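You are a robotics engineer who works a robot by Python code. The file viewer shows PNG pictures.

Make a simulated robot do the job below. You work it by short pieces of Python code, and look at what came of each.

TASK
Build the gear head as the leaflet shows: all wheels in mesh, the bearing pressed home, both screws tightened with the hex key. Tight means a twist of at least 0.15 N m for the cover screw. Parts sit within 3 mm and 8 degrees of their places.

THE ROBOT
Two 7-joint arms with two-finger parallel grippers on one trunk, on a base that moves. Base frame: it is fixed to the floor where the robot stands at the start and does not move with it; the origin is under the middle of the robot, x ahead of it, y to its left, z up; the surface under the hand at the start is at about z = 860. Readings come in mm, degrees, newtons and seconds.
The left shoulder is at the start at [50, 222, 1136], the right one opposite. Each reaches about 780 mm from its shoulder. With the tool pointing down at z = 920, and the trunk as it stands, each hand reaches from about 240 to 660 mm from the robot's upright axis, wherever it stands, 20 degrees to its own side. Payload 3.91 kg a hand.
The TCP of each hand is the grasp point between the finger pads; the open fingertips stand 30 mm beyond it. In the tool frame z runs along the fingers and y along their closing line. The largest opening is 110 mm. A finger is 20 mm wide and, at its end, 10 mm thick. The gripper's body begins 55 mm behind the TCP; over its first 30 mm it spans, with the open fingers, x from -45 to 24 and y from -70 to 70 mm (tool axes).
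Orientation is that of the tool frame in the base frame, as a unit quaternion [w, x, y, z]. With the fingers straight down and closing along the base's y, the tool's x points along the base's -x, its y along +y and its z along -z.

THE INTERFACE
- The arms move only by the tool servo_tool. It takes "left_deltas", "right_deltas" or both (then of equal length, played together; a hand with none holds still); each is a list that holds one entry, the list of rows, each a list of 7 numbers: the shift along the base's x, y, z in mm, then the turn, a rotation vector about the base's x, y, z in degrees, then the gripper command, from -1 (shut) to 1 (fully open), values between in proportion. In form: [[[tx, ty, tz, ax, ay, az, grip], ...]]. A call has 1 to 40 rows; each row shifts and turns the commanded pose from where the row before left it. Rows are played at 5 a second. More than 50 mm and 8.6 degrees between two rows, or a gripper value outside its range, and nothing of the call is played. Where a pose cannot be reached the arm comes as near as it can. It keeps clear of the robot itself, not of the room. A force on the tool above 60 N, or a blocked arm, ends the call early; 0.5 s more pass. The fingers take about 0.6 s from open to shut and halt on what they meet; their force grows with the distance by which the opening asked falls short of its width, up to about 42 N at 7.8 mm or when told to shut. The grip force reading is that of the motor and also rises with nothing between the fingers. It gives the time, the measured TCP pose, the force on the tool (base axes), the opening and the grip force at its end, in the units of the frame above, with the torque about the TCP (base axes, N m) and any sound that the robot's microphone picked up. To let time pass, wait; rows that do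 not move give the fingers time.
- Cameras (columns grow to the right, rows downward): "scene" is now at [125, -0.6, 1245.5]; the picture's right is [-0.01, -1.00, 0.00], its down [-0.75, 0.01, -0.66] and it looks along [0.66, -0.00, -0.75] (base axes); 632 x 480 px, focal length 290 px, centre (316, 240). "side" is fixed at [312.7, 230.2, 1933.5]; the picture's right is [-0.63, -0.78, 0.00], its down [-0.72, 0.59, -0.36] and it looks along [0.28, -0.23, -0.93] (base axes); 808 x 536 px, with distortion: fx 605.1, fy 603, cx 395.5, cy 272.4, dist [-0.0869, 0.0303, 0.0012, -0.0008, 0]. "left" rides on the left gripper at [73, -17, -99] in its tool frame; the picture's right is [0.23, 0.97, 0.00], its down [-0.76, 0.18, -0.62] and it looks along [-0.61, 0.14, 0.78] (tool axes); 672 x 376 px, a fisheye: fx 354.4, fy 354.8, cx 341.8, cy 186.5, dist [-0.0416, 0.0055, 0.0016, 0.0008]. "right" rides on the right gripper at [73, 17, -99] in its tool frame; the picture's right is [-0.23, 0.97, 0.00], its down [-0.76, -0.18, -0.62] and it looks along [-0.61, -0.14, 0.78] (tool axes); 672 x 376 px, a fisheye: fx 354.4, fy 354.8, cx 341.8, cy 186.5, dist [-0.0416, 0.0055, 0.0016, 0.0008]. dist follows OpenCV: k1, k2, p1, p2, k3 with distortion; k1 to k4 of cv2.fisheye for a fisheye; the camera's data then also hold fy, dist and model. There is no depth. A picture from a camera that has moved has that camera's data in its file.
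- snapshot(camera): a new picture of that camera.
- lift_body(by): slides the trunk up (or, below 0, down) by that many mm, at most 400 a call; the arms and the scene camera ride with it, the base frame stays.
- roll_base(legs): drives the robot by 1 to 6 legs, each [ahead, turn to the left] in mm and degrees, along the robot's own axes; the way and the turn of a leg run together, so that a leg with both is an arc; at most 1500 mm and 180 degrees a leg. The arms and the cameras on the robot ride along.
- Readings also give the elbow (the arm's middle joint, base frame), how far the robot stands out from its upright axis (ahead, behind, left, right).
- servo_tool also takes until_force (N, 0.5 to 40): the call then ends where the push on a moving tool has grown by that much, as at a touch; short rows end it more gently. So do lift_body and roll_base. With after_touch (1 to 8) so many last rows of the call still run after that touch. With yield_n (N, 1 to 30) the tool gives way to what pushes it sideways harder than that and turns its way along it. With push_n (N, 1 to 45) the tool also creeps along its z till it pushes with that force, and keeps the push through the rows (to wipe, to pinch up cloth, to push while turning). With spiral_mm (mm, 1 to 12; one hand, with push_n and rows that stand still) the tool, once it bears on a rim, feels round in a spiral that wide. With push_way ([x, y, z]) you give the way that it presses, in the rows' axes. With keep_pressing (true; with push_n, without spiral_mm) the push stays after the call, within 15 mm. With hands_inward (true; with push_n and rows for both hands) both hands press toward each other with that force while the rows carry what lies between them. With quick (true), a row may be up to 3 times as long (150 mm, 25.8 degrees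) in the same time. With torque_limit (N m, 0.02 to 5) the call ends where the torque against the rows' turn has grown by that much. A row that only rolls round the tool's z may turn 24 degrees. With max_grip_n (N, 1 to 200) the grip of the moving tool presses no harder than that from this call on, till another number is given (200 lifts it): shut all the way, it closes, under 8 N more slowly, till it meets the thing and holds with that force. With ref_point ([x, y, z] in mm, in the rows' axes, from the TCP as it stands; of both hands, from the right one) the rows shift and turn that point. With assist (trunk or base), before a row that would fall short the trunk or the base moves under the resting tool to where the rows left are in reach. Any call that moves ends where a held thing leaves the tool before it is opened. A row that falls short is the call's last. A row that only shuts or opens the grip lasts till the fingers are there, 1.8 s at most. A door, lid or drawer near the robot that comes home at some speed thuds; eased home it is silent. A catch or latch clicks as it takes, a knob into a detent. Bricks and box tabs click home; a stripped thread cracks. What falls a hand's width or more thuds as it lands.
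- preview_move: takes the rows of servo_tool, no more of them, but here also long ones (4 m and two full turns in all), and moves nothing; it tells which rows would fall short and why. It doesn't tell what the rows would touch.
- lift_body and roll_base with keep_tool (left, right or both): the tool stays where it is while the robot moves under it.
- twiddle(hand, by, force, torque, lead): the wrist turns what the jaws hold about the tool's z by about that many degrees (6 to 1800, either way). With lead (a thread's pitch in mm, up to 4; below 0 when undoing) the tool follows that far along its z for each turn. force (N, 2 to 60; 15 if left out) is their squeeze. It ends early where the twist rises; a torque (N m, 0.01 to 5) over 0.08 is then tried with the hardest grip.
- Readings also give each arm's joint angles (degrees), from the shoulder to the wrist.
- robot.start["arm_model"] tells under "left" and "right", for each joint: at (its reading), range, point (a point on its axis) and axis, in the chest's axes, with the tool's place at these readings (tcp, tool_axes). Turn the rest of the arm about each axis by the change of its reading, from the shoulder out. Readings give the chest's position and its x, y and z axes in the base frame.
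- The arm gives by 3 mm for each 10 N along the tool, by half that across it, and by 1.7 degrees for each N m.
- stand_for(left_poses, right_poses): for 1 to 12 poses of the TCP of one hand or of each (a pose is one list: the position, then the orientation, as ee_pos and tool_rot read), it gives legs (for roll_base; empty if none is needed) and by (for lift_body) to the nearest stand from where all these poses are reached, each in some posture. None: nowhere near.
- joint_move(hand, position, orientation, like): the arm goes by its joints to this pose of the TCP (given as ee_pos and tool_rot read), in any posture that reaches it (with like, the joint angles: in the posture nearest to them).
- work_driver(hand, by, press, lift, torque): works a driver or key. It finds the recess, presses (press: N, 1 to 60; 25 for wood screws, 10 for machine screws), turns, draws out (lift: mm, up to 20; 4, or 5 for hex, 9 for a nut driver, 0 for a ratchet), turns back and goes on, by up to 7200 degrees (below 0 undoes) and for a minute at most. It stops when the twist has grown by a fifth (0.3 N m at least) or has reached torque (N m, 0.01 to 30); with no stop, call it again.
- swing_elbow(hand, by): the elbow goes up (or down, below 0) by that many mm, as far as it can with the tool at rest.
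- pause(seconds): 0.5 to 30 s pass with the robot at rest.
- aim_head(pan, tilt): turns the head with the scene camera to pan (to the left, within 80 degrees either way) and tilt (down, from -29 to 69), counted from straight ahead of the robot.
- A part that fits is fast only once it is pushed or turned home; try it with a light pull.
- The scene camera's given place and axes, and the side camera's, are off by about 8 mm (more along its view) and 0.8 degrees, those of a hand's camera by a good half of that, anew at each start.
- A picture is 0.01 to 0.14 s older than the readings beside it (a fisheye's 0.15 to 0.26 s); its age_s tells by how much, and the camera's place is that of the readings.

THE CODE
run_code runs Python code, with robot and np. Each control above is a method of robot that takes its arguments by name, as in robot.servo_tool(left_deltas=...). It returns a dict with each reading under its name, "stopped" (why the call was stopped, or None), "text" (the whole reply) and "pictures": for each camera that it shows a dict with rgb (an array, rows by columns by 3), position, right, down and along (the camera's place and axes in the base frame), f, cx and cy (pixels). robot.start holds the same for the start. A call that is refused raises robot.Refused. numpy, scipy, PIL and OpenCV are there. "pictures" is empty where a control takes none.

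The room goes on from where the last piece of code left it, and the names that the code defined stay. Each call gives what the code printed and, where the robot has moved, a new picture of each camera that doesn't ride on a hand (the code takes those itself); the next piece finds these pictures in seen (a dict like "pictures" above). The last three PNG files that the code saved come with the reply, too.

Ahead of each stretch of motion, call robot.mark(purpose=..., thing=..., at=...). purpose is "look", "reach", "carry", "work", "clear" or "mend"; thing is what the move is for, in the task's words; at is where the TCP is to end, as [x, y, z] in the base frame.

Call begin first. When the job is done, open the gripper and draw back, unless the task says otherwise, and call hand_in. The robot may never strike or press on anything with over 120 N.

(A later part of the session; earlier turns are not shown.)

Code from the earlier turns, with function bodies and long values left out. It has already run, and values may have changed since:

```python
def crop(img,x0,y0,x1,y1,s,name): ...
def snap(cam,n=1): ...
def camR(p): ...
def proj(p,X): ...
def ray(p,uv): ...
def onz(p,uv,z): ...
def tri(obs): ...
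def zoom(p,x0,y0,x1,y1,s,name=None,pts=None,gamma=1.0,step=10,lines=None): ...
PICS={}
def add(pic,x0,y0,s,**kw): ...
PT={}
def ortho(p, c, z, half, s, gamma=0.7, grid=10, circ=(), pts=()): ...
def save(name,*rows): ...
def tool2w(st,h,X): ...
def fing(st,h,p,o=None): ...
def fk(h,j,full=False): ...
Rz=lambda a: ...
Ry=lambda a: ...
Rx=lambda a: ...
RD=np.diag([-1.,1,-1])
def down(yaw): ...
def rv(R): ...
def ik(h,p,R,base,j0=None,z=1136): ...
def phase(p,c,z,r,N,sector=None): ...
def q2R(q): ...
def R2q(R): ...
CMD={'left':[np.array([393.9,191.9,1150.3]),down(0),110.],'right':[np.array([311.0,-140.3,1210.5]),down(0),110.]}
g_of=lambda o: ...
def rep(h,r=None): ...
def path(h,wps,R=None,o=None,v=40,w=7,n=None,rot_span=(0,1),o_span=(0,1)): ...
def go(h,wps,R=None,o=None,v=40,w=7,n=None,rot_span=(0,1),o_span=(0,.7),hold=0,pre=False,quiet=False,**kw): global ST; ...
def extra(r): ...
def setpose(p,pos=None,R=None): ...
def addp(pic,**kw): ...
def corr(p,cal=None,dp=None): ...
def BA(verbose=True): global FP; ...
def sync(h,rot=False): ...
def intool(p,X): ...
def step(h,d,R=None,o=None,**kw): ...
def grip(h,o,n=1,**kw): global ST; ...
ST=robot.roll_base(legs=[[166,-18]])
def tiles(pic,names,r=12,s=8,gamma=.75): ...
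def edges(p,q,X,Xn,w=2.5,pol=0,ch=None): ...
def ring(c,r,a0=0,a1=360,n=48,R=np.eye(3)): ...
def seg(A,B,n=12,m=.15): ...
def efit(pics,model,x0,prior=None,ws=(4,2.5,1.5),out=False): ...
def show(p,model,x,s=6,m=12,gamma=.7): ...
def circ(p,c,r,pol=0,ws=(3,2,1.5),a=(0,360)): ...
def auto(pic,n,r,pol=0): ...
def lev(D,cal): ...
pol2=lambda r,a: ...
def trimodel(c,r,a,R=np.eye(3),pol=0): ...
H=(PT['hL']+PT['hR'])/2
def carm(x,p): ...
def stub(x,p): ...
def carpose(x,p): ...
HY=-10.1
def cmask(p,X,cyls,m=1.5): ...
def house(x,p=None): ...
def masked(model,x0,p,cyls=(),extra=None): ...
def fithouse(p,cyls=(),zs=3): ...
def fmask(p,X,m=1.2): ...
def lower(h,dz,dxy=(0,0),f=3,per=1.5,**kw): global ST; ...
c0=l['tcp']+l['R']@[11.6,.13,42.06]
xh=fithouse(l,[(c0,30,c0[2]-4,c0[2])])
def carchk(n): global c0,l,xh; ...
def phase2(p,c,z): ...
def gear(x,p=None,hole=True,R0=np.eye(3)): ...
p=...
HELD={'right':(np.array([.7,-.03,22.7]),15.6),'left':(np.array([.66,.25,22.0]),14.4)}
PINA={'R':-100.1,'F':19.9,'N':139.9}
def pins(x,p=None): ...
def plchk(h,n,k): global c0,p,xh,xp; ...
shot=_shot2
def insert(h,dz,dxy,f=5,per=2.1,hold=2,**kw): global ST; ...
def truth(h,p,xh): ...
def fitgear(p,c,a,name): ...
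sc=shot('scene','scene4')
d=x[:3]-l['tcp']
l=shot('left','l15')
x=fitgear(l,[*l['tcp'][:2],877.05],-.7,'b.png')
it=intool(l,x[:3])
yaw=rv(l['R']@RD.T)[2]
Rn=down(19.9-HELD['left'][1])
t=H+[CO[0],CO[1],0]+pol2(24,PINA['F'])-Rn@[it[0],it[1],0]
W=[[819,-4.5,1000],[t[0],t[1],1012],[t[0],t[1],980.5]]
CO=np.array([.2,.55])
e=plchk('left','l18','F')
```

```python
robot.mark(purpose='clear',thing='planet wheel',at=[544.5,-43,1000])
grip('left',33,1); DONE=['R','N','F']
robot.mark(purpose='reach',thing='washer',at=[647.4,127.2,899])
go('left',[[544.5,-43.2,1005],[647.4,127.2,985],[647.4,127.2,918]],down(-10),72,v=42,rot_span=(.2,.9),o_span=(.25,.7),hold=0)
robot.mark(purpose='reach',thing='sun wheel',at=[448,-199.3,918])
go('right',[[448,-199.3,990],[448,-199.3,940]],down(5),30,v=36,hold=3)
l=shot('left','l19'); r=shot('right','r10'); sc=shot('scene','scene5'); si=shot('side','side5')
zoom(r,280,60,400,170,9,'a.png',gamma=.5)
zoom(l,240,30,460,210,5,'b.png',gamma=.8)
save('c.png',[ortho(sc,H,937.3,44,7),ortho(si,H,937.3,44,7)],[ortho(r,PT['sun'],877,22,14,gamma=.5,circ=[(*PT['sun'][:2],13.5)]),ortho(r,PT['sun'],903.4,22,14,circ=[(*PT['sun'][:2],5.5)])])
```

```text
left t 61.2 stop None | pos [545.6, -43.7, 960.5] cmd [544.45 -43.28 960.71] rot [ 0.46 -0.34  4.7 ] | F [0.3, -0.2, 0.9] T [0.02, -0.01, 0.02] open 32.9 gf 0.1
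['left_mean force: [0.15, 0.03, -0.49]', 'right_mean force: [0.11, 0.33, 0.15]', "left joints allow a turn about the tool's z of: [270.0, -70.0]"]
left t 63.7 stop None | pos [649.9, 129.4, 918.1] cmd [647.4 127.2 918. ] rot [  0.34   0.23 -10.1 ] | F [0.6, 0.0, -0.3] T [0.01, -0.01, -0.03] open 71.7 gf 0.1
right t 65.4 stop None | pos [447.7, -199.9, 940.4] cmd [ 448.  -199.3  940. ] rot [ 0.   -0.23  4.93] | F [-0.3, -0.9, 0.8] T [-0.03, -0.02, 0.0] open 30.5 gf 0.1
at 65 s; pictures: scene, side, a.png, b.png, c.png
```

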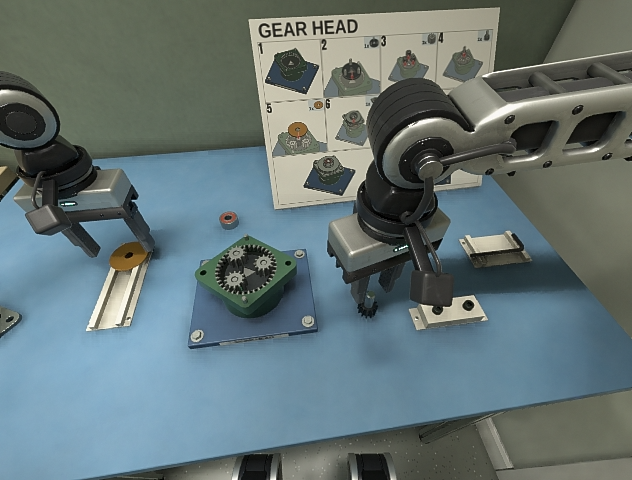

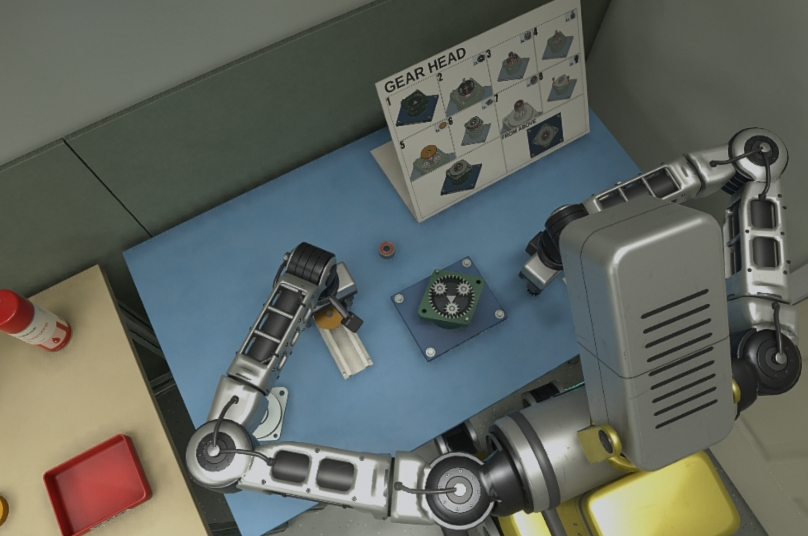

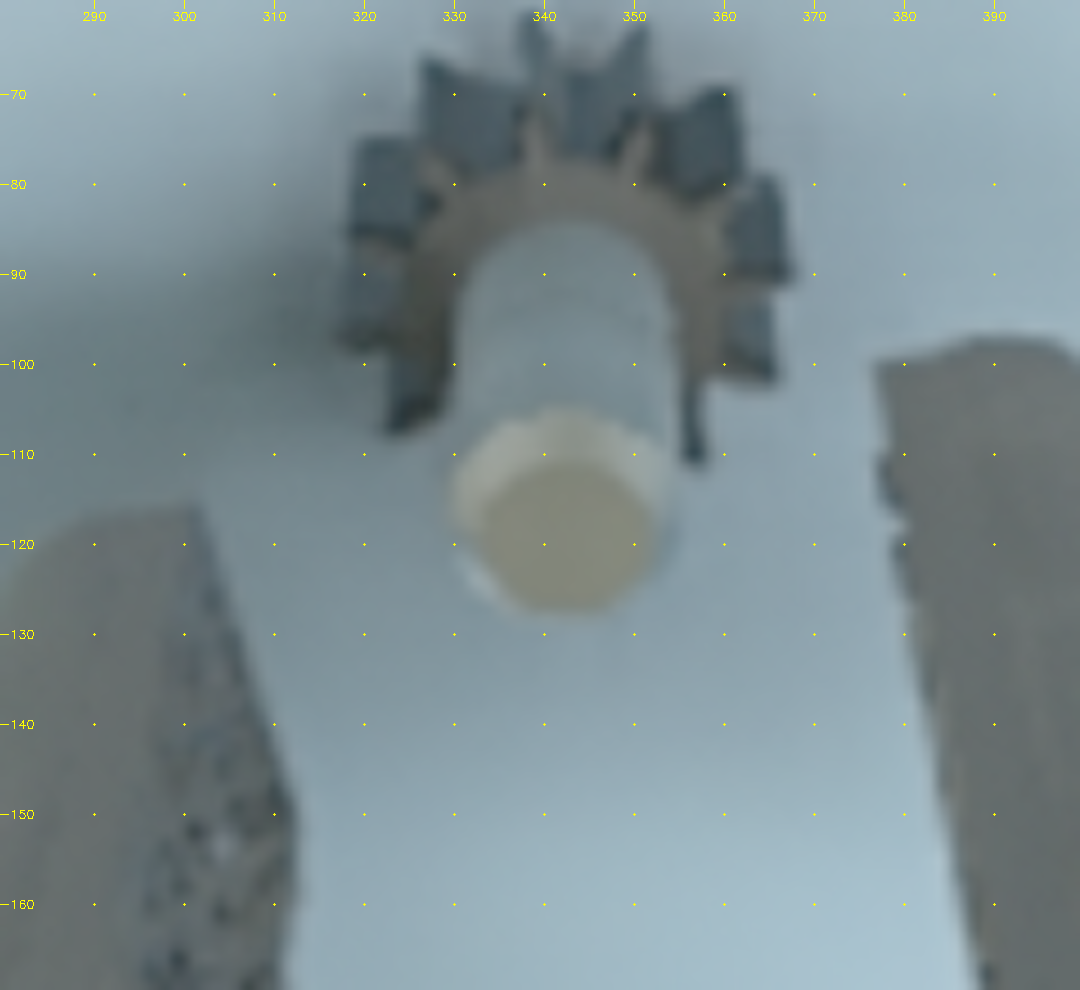

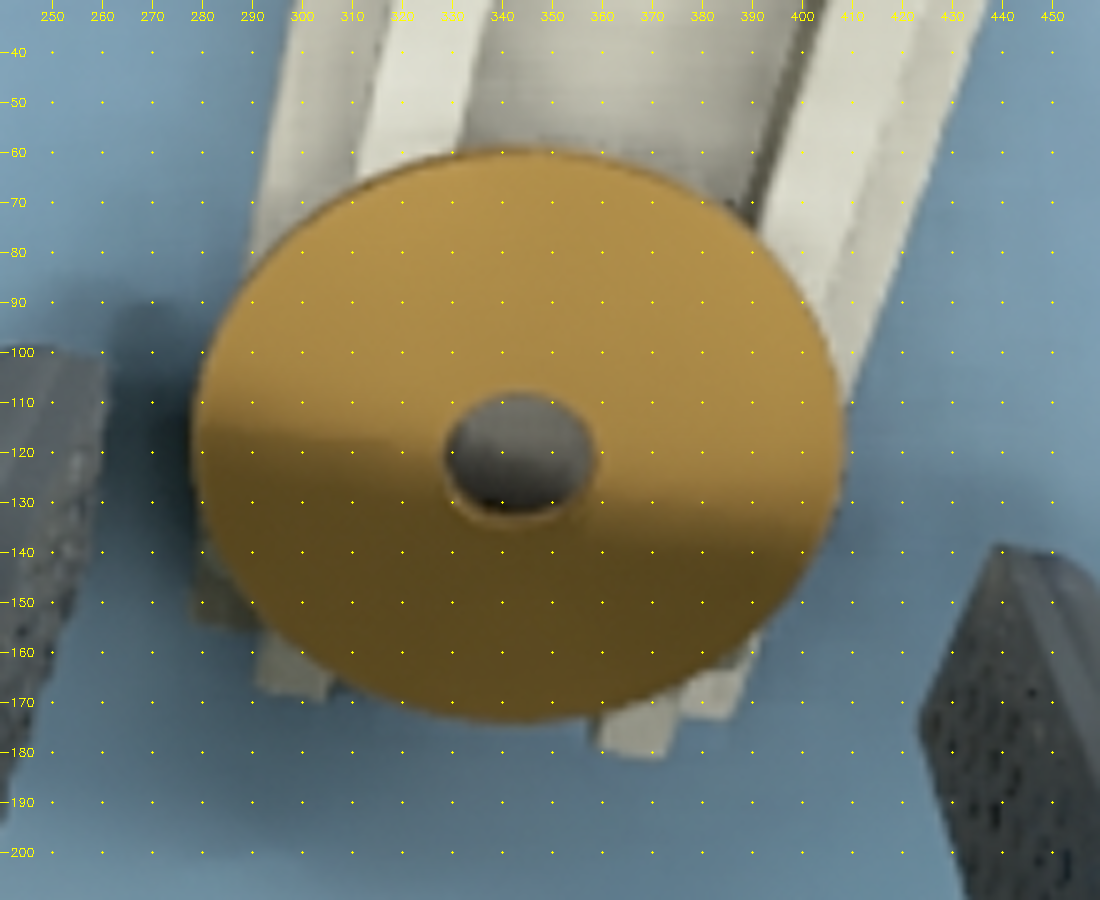

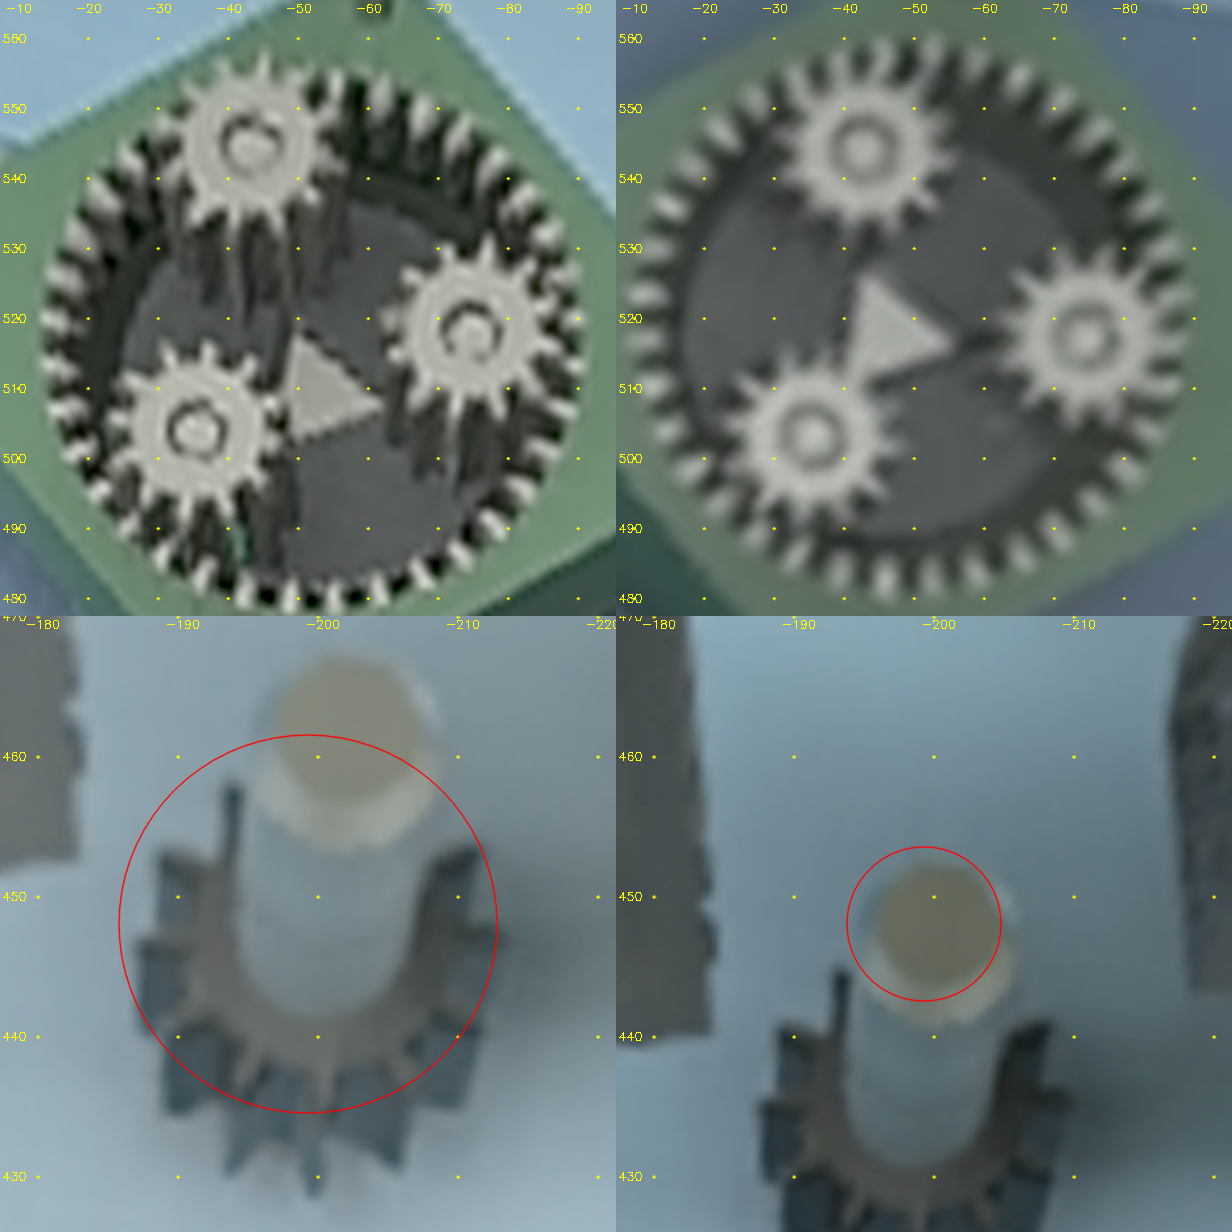

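```python
def sunm(x,p=None):
    c=np.array(x[:3]); g=c-[0,0,x[4]]; A=[];B=[]
    for k in range(4,9):
        Rk=Rz(x[3]+30*k)
        if 5<=k<=7: A.append(seg(g+Rk@[10,-.95,0],g+Rk@[12.8,-.7,0],4,.1)); A.append(seg(g+Rk@[12.8,.7,0],g+Rk@[10,.95,0],4,.1))
        B.append(ring(g,9.65,x[3]+30*k-18,x[3]+30*k-9,3))
    return [ring(c,x[5],n=30)+(1,(.3,0,-1)),(np.vstack([a[0] for a in A]),np.vstack([a[1] for a in A]),1,(2,0,-2)),(np.vstack([a[0] for a in B]),np.vstack([a[1] for a in B]),1,(2,0,-2))]
def fitsun(p,c,a,name,zs=.001):
    x=efit(p,sunm,[*c,a,27,4.5],prior=[3,3,zs,5,2,.3],ws=(3,2,1.5,1.2)); print(x,efit.rms,intool(p,x[:3]))
    L=np.vstack([proj(corr(p),c[0]) for c in sunm(x)]); zoom(p,*(L.min(0)-26),*(L.max(0)+26),7,name,pts=L,gamma=.5); return x
r=PICS['r10']; x=fitsun(r,[447.9,-200.2,903.4],2,'a.png'); d=x[:3]-r['tcp']
step('right',[d[0],d[1],-25],v=14,hold=1)
grip('right',0,2,max_grip_n=30)
r=shot('right','r11'); x=fitsun(r,[*r['tcp'][:2],903.4],2,'b.png')
```

```text
[ 447.98 -200.3   903.4     2.61   28.81    4.47] 0.14180481104659276 [-0.1  -0.42 37.  ]
right t 66.5 stop None | pos [449.1, -202.1, 916.8] cmd [ 448.28 -199.7   915.  ] rot [-0.11 -0.23  4.93] | F [-0.5, 0.0, -0.2] T [-0.01, 0.01, 0.0] open 30.5 gf 0.0
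right t 67.9 stop None | pos [449.0, -202.0, 916.8] cmd [ 448.28 -199.7   915.  ] rot [ 0.   -0.23  4.93] | F [0.8, 0.0, -0.7] T [0.0, -0.02, 0.01] open 10.9 gf 25.5
['left_mean force: [-0.09, 0.07, -0.13]', 'right_mean force: [-0.04, -0.13, -0.1]', "right joints allow a turn about the tool's z of: [280.0, -60.0]"]
[ 448.32 -202.57  903.4    -0.15   26.9     5.42] 0.18533596417509976 [ 0.78 -0.51 13.4 ]
at 68 s; pictures: scene, side, a.png, b.png
```

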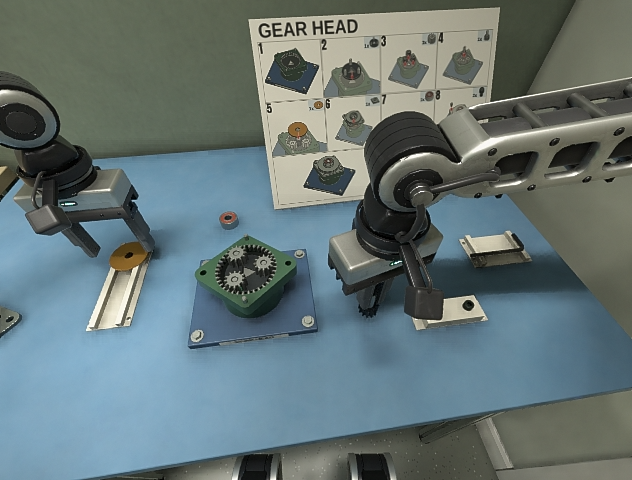

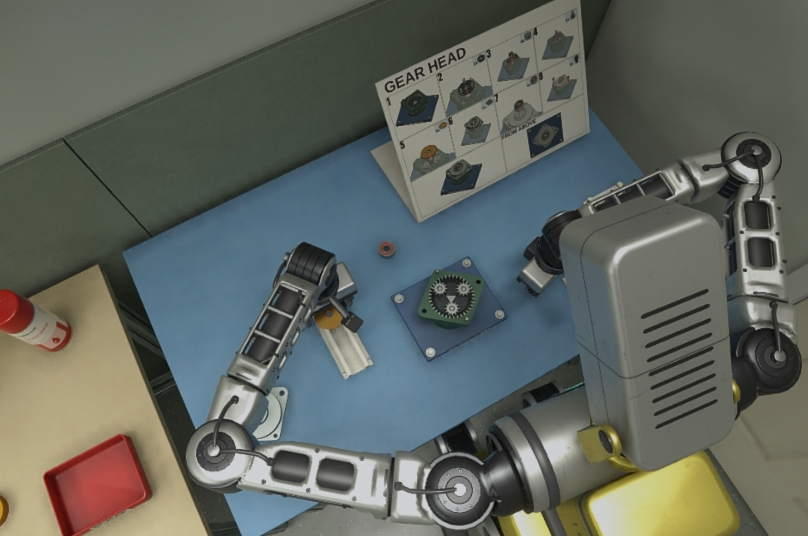

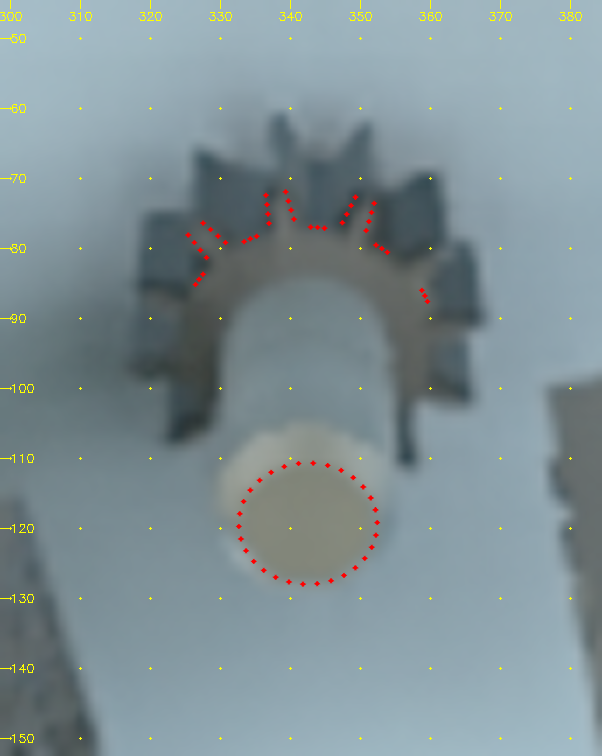

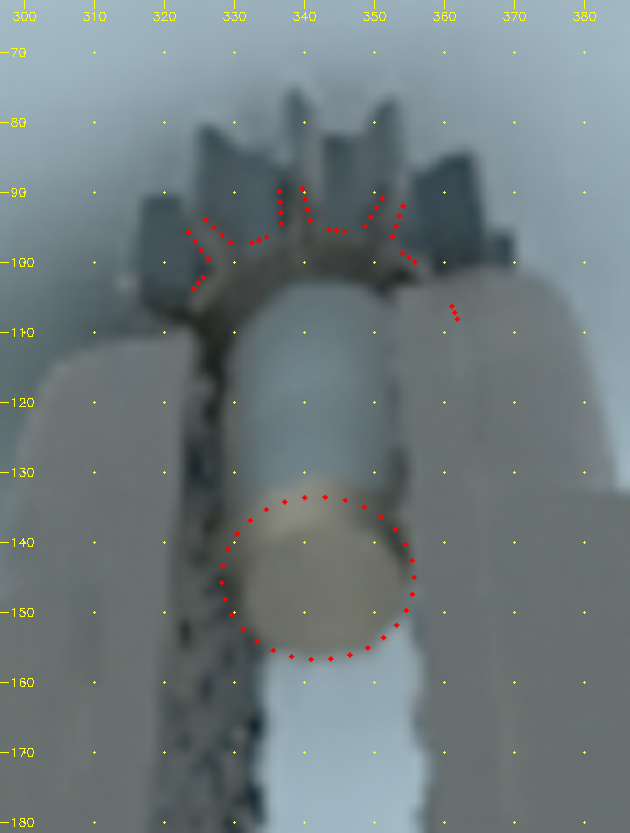

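```python
r=PICS['r11']; c=onz(corr(r),[342.3,147],904.0); print(intool(r,c))
x=efit(r,lambda x,p:[ring(x[:3],4.47,-70,70,20)+(1,(.3,0,-1))]+sunm(x)[1:],[*c,2,28.8,4.47],prior=[1,1,.001,5,.01,.01],ws=(2,1.5,1.2)); print(x,intool(r,x[:3]))
HELD['right']=(intool(r,x[:3]),x[3]-4.93)
for k in PINA: print(k,[phase(PICS[n],H+[.3,.4,0]+pol2(24,PINA[k]),937.3,[10.5,11.5,12.5],12,(PINA[k]+180,130)) for n in ['scene5','side5']])
robot.mark(purpose='carry',thing='sun wheel',at=[521.8,-51,976])
CMD['right'][0]=np.array([448.3,-200.7,915.7])
Rn=down(7.4); t=H+[.2,.4,0]-Rn@[*HELD['right'][0][:2],0]
go('right',[[448.3,-200.7,1022],[t[0],t[1],1025],[t[0],t[1],997.5]],Rn,v=36,hold=3)
def sunchk(n):
    global p,c0,xh
    p=shot('right',n); c0=p['tcp']+p['R']@HELD['right'][0]; b=p['tcp']+p['R']@(HELD['right'][0]+[0,0,43.8])
    cy=[(c0,13.5,b[2],b[2]+16),(c0,6,b[2],c0[2])]
    xh=fithouse(p,cy+[(H+pol2(24,PINA[j]),13.5,920,937.3) for j in DONE])
    e=xh[:3]+[.2,.4,6.9]-b; print('sun bottom',b,'err',e)
    L=np.vstack([proj(corr(p),c[0]) for c in fithouse.m(xh,p)+pins([xh[0]+.2,xh[1]+.4,xh[2]+6.9,xh[3]-HY])+sunm([*c0,rv(p['R']@RD.T)[2]+HELD['right'][1],28.8,4.47])])
    u,v=proj(corr(p),H); zoom(p,u-130,v-100,u+130,v+110,6,'a.png',gamma=.6,step=20,pts=L); return e
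e=sunchk('r12')
```

```text
[ 0.36 -0.45 12.8 ]
[ 448.95 -202.31  904.      1.77   28.8     4.47] [ 0.12 -0.31 12.8 ]
R [(np.float64(-13.19), np.float64(22.5)), (np.float64(-11.71), np.float64(12.7))]
F [(np.float64(-8.86), np.float64(24.1)), (np.float64(-10.04), np.float64(12.6))]
N [(np.float64(-7.89), np.float64(28.0)), (np.float64(-8.2), np.float64(10.9))]
right t 71.0 stop None | pos [522.4, -51.3, 998.1] cmd [521.8  -50.66 997.5 ] rot [0.11 0.   7.45] | F [-0.6, -0.2, -0.8] T [0.03, 0.01, -0.01] open 10.9 gf 24.8
house [522.68 -51.81 931.59 -10.23   4.06   0.86] d [ 1.16 -0.43  1.17] rms 0.14 [0.07 0.03 0.14 0.04]
sun bottom [522.31 -51.51 941.5 ] err [ 0.57  0.1  -3.01]
at 71 s; pictures: scene, side, a.png
```

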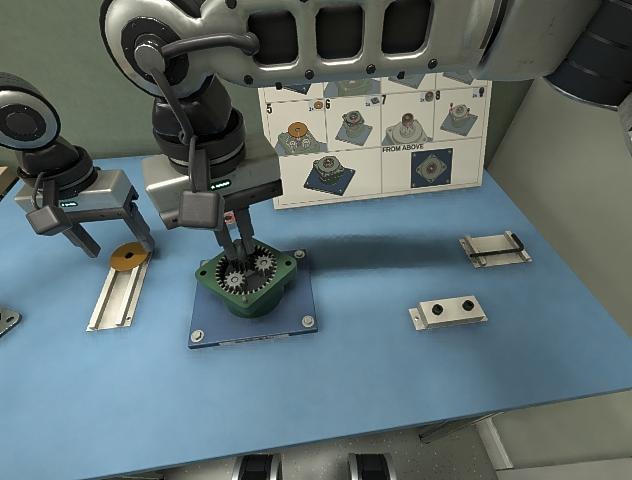

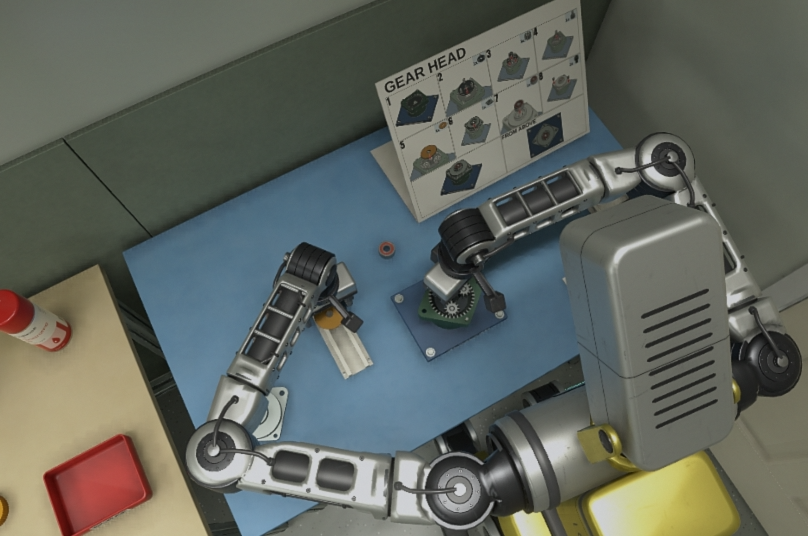

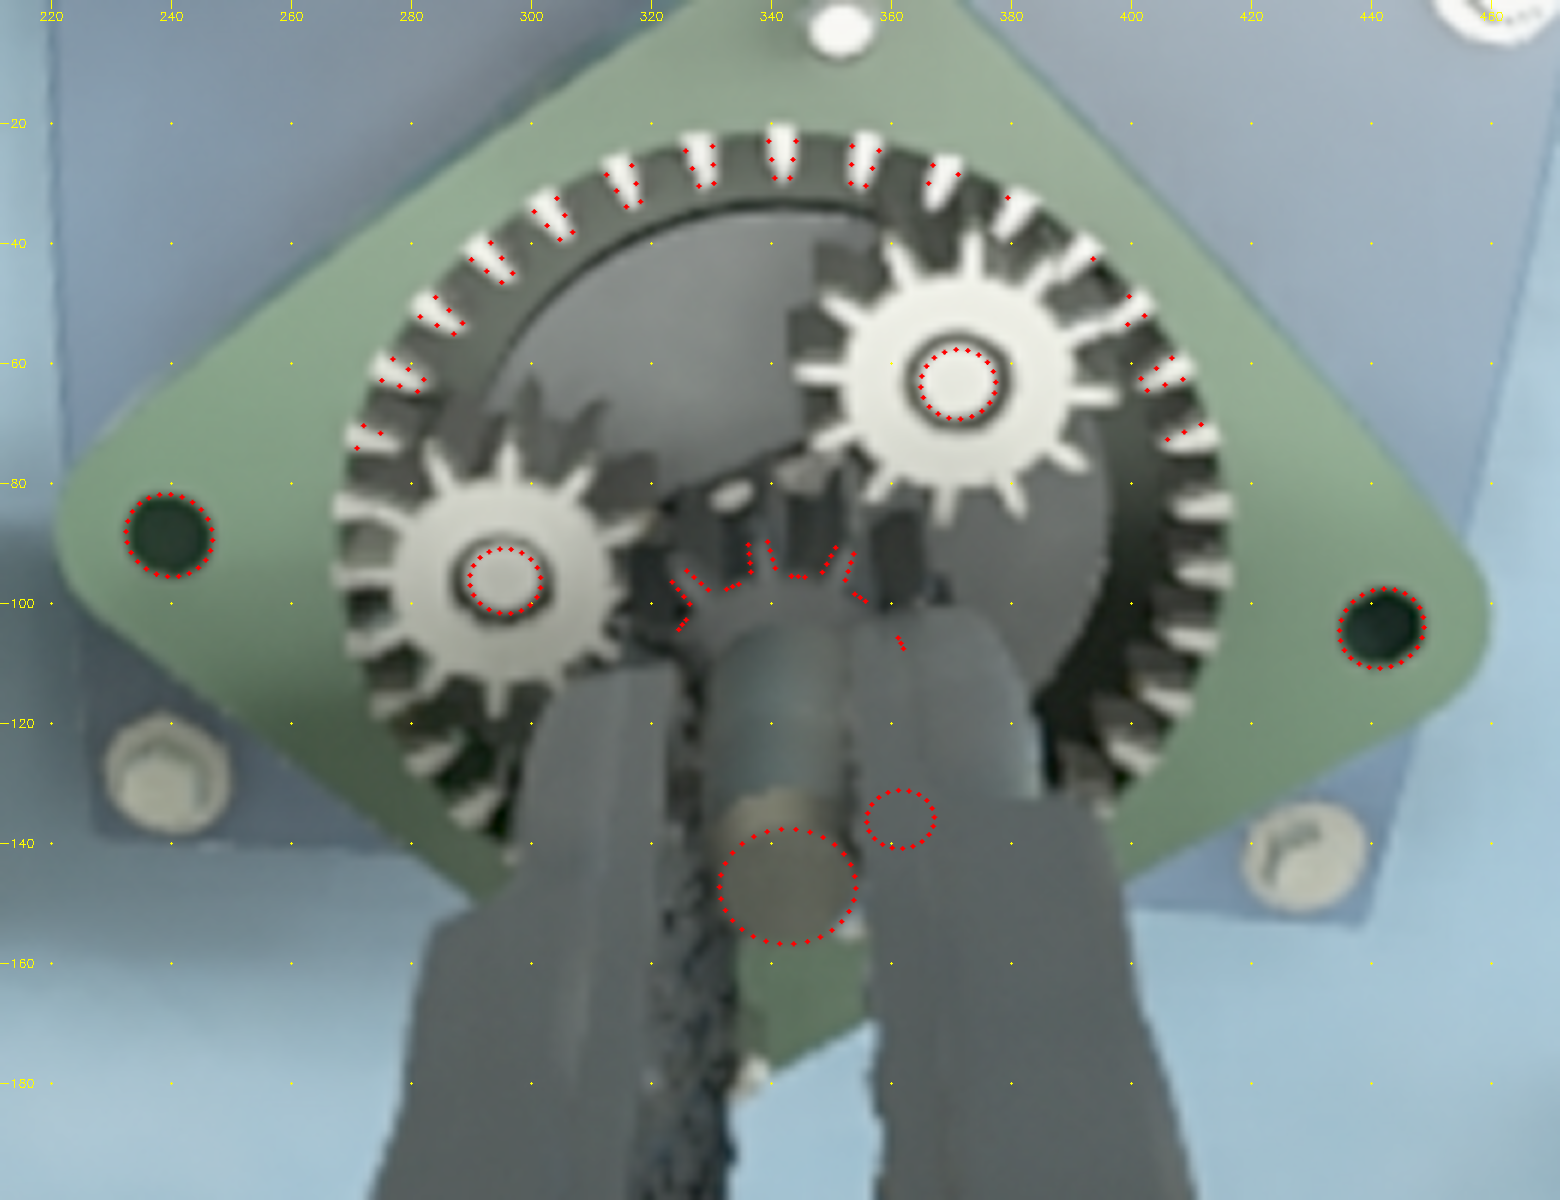

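```python
truth('right',p,xh)
insert('right',23.5,[.4,-.1],f=5)
e=sunchk('r13')
```

```text
right t 74.1 stop stopped in row 13 (right hand): the force on the tool changed by as much as was asked; the commanded pose now lies on the row's line, as far along as the tool got | pos [522.7, -49.9, 976.6] cmd [521.64 -50.97 976.6 ] rot [0.   0.   7.45] | F [-0.5, 0.0, 1.0] T [-0.02, -0.03, 0.01] open 10.9 gf 25.4
["right joints allow a turn about the tool's z of: [310.0, -60.0]", "stopped in row 13 (right hand): the force on the tool changed by as much as was asked; the commanded pose now lies on the row's line, as far along as the tool got"]
house [520.67 -51.16 929.25 -10.21   4.07   0.8 ] d [-0.85  0.22 -1.16] rms 0.13 [0.06 0.03 0.11 0.03]
sun bottom [522.62 -50.22 920.  ] err [-1.75 -0.54 16.15]
at 74 s; pictures: scene, side, a.png
```

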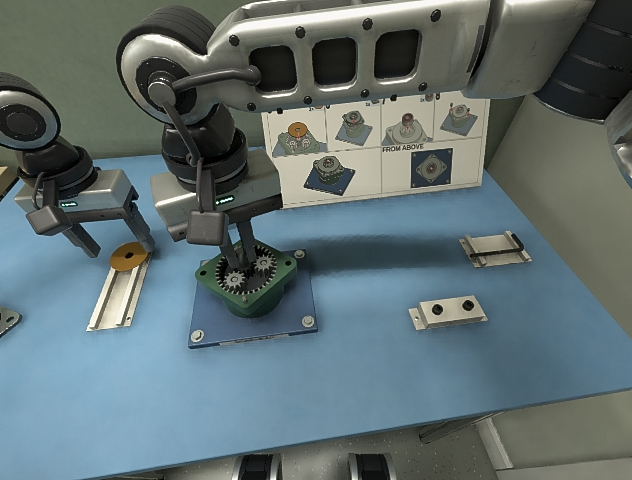

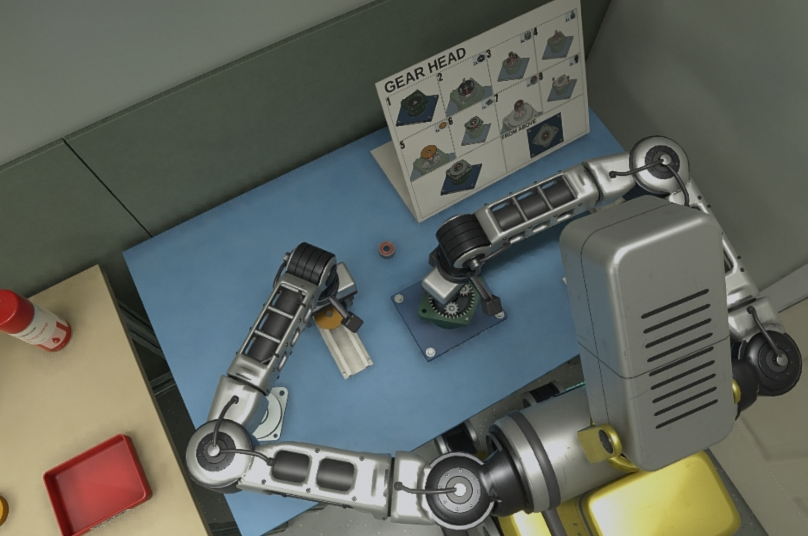

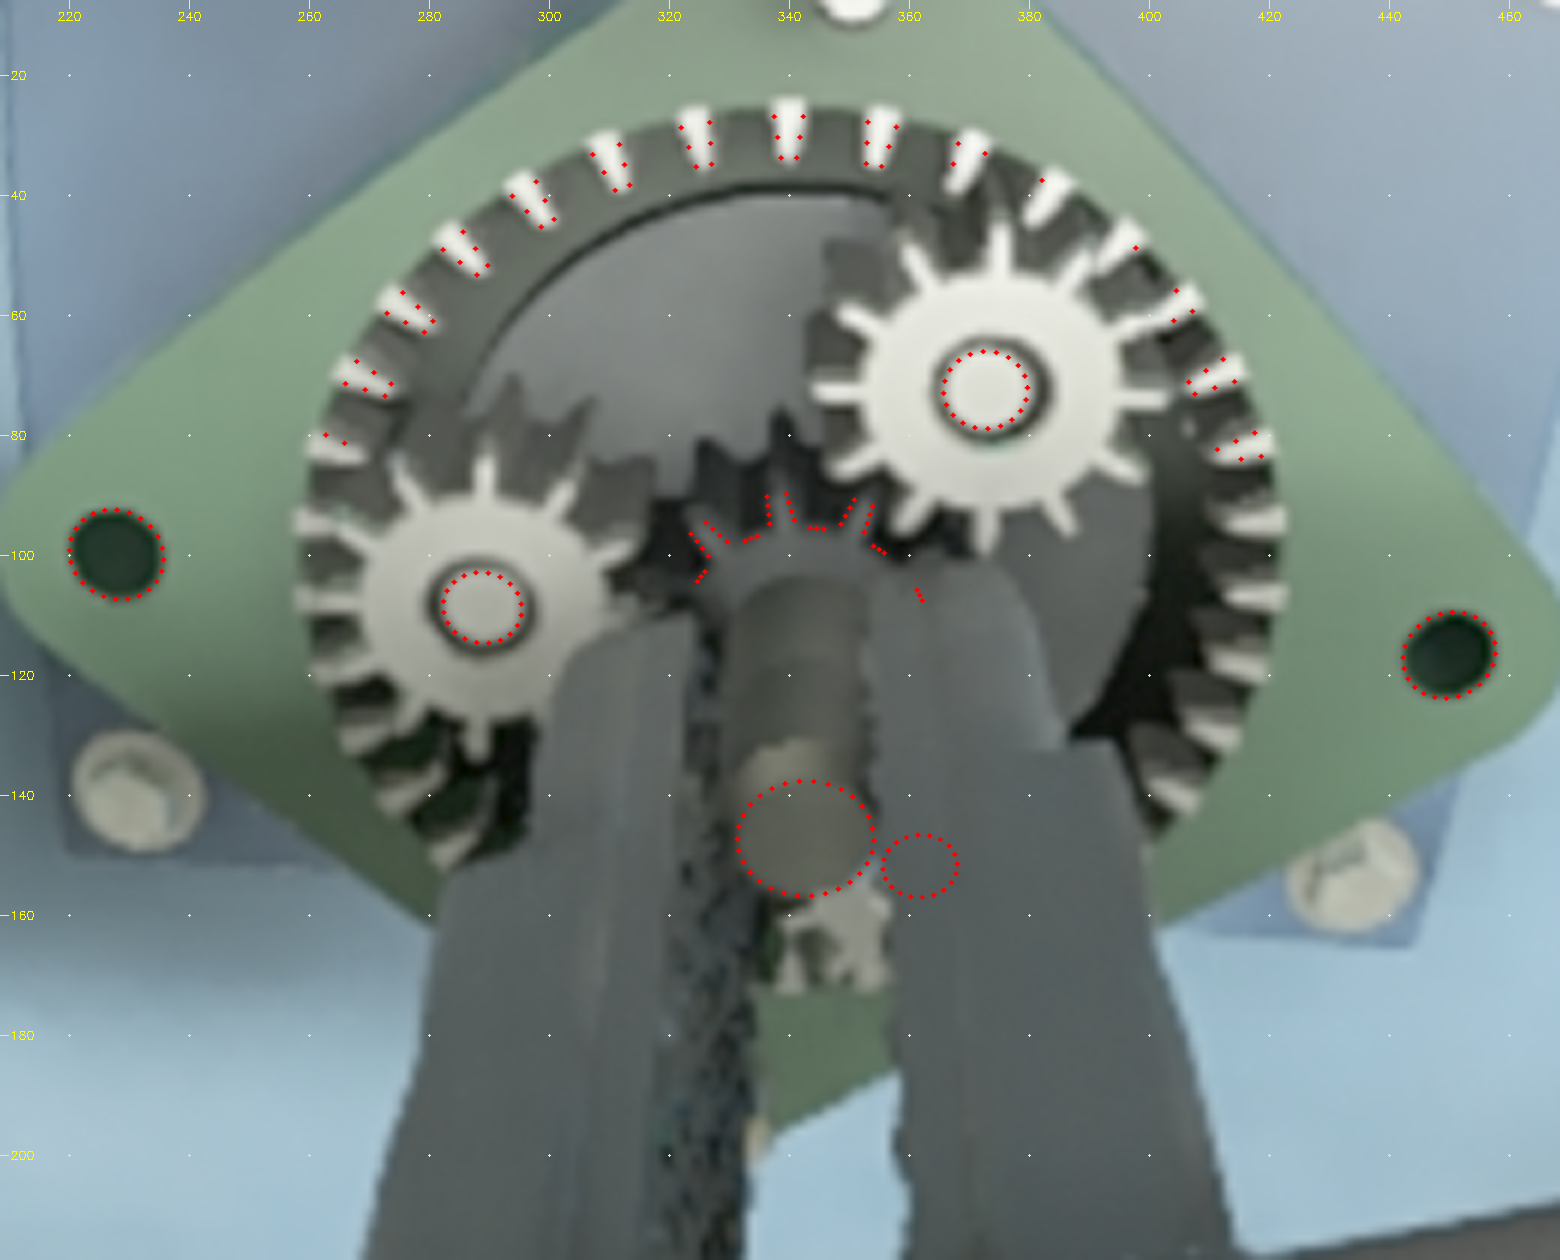

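```python
truth('right',p,xh)
step('right',[-1.8,-.9,0],n=2,hold=2)
e=sunchk('r14')
```

```text
right t 75.1 stop None | pos [521.6, -51.9, 978.2] cmd [521.75 -51.02 977.76] rot [0.11 0.   7.45] | F [0.1, 0.4, -1.0] T [-0.01, -0.01, 0.02] open 10.9 gf 25.1
house [521.87 -52.12 930.38 -10.22   4.07   0.83] d [ 0.35 -0.74 -0.04] rms 0.12 [0.06 0.03 0.11 0.03]
sun bottom [521.51 -52.11 921.6 ] err [ 0.56  0.38 15.68]
at 75 s; pictures: scene, side, a.png
```

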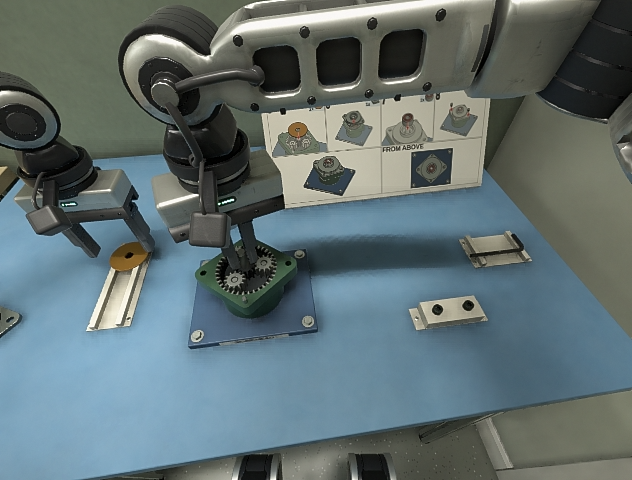

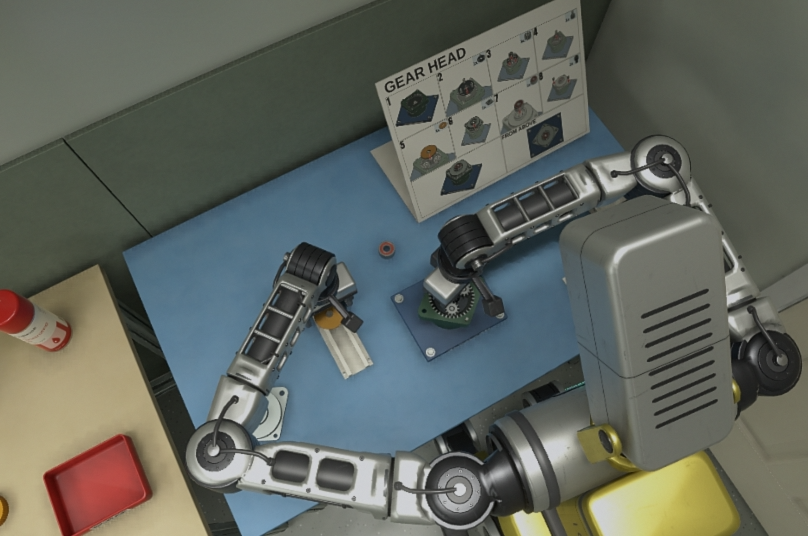

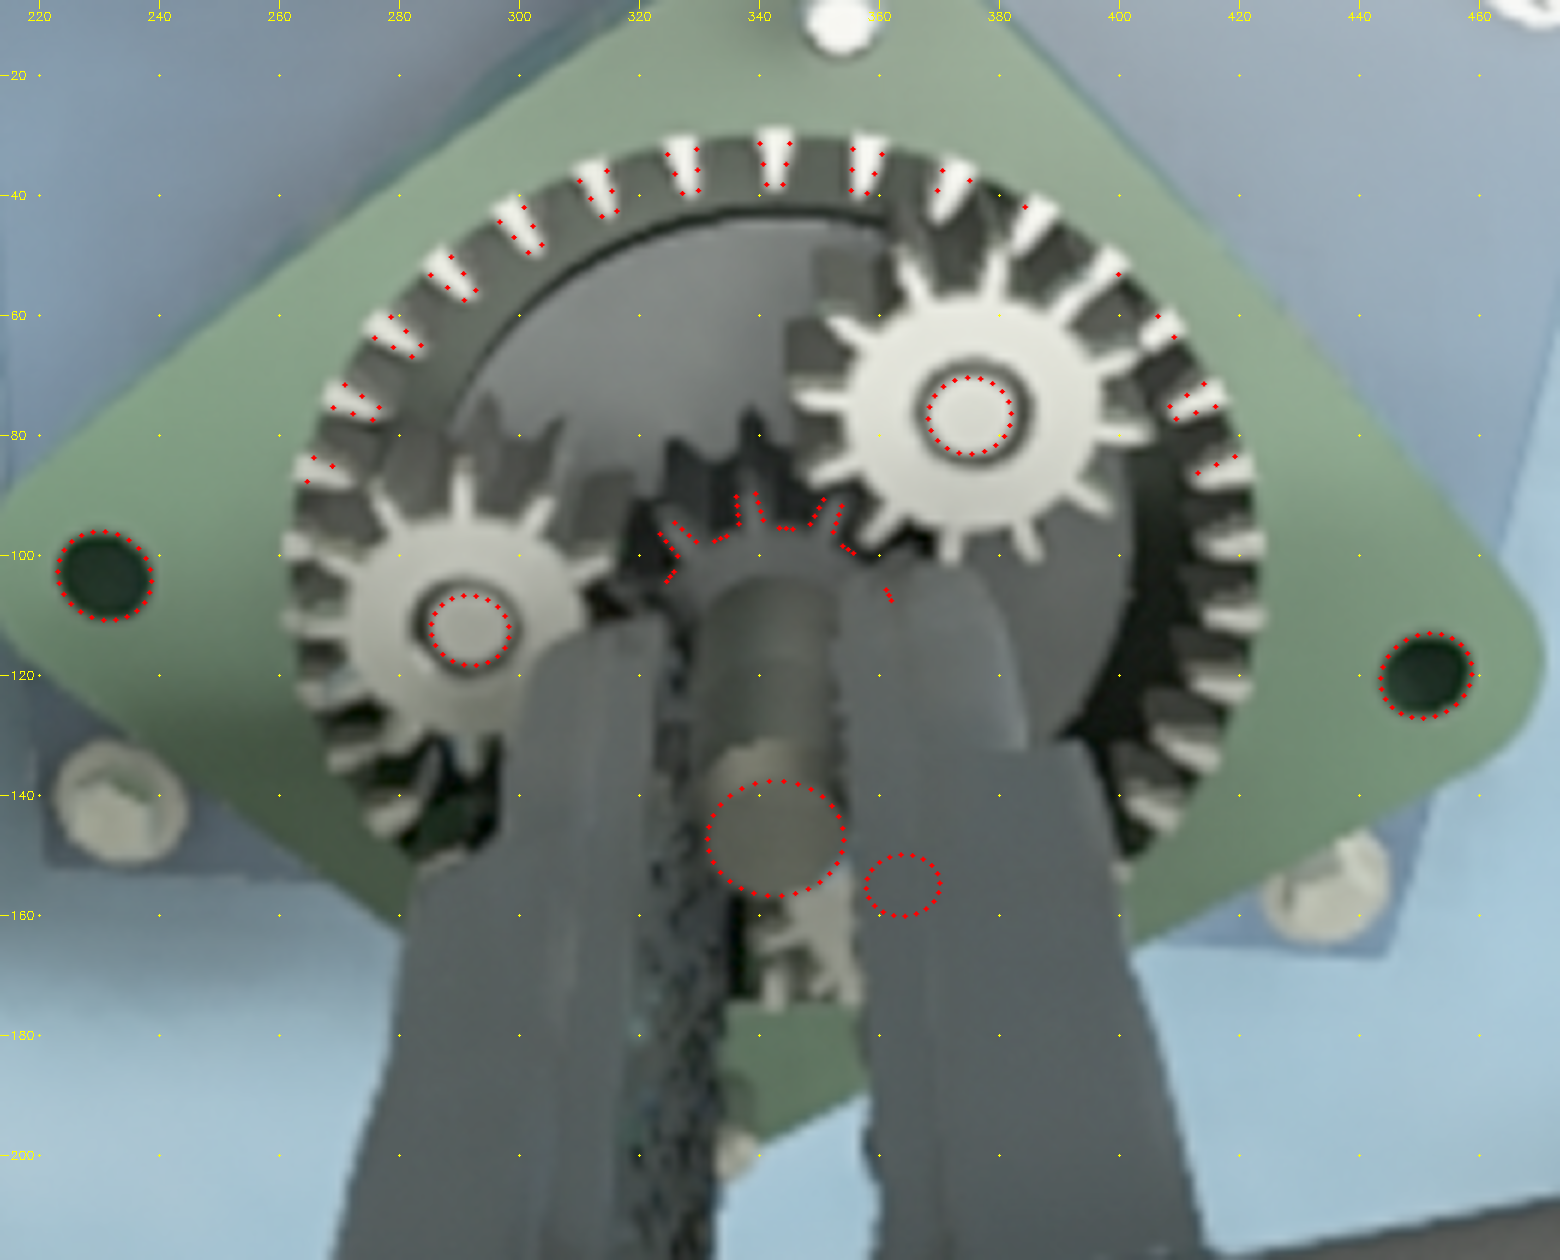

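```python
robot.mark(purpose='clear',thing='sun wheel',at=[521.3,-51.2,1020])
grip('right',24,1)
truth('right',p,xh)
print(PT['s1'],PT['s2'])
robot.mark(purpose='reach',thing='cover screw',at=[408.5,-281.8,912])
W=[[521.3,-51.2,1030],[408.5,-281.8,1010],[408.5,-281.8,935]]
go('right',W,down(-100),24,pre=True,rot_span=(.15,.95))
go('right',W,down(-100),24,v=40,rot_span=(.15,.95),w=8)
robot.mark(purpose='reach',thing='washer',at=[647.4,127.2,899])
l=PICS['l19']
def washm(x,p): return [ring(x[:3],x[3],-75,75,24),ring(np.array(x[:3])-[0,0,x[4]],x[3],110,250,24),ring(x[:3],x[5],110,250,12),ring(np.array(x[:3])-[0,0,x[4]],x[5],-70,70,12)]
x=efit([l],washm,[*PT['wash'],28.7,1.5,6.7],prior=[3,3,.001,1,1,1],ws=(6,4,2.5,1.5)); print(x,intool(l,x[:3]),l['tcp'])
d=x[:3]-l['tcp']
step('left',[d[0],d[1],-(l['tcp'][2]-898.5)],v=12,hold=2)
l=shot('left','l20'); x=efit([l],washm,[*PT['wash'],*x[3:]],prior=[3,3,3,.001,.001,.001],ws=(6,4,2.5,1.5)); print(x,intool(l,x[:3]))
save('a.png',show(l,washm,x,5,40))
r=shot('right','r15'); zoom(r,200,20,480,200,5,'b.png',gamma=.6)
sc=shot('scene','scene6'); si=shot('side','side6'); save('c.png',[ortho(sc,H,937.3,44,7),ortho(si,H,937.3,44,7)])
```

```text
right t 75.7 stop None | pos [521.6, -51.9, 978.1] cmd [521.75 -51.02 977.76] rot [0.11 0.   7.45] | F [0.3, -0.3, -0.5] T [-0.01, 0.01, 0.0] open 23.9 gf 0.0
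['left_mean force: [0.53, -0.12, -0.08]', 'right_mean force: [0.31, 0.05, -0.49]', "right joints allow a turn about the tool's z of: [310.0, -60.0]"]
[ 409.25 -282.2   886.08] [ 401.49 -325.82  885.99]
29 every row is in reach
right t 81.2 stop None | pos [408.5, -283.3, 935.1] cmd [ 408.5 -281.8  935. ] rot [ -0.    -0.   -99.98] | F [-0.4, -0.3, 0.1] T [-0.01, -0.01, 0.0] open 23.9 gf 0.0
[649.3  128.02 874.4   28.79   1.85   6.72] [ 0.17 -1.5  44.1 ] [649.8 129.2 918.5]
left t 82.2 stop None | pos [648.3, 128.0, 898.5] cmd [646.9  126.02 898.  ] rot [  0.34   0.23 -10.1 ] | F [0.5, -0.5, -0.3] T [-0.03, -0.03, -0.01] open 71.7 gf 0.1
[648.67 128.66 874.38  28.79   1.85   6.72] [-0.36  0.58 24.12]
at 82 s; pictures: scene, side, a.png, b.png, c.png
```

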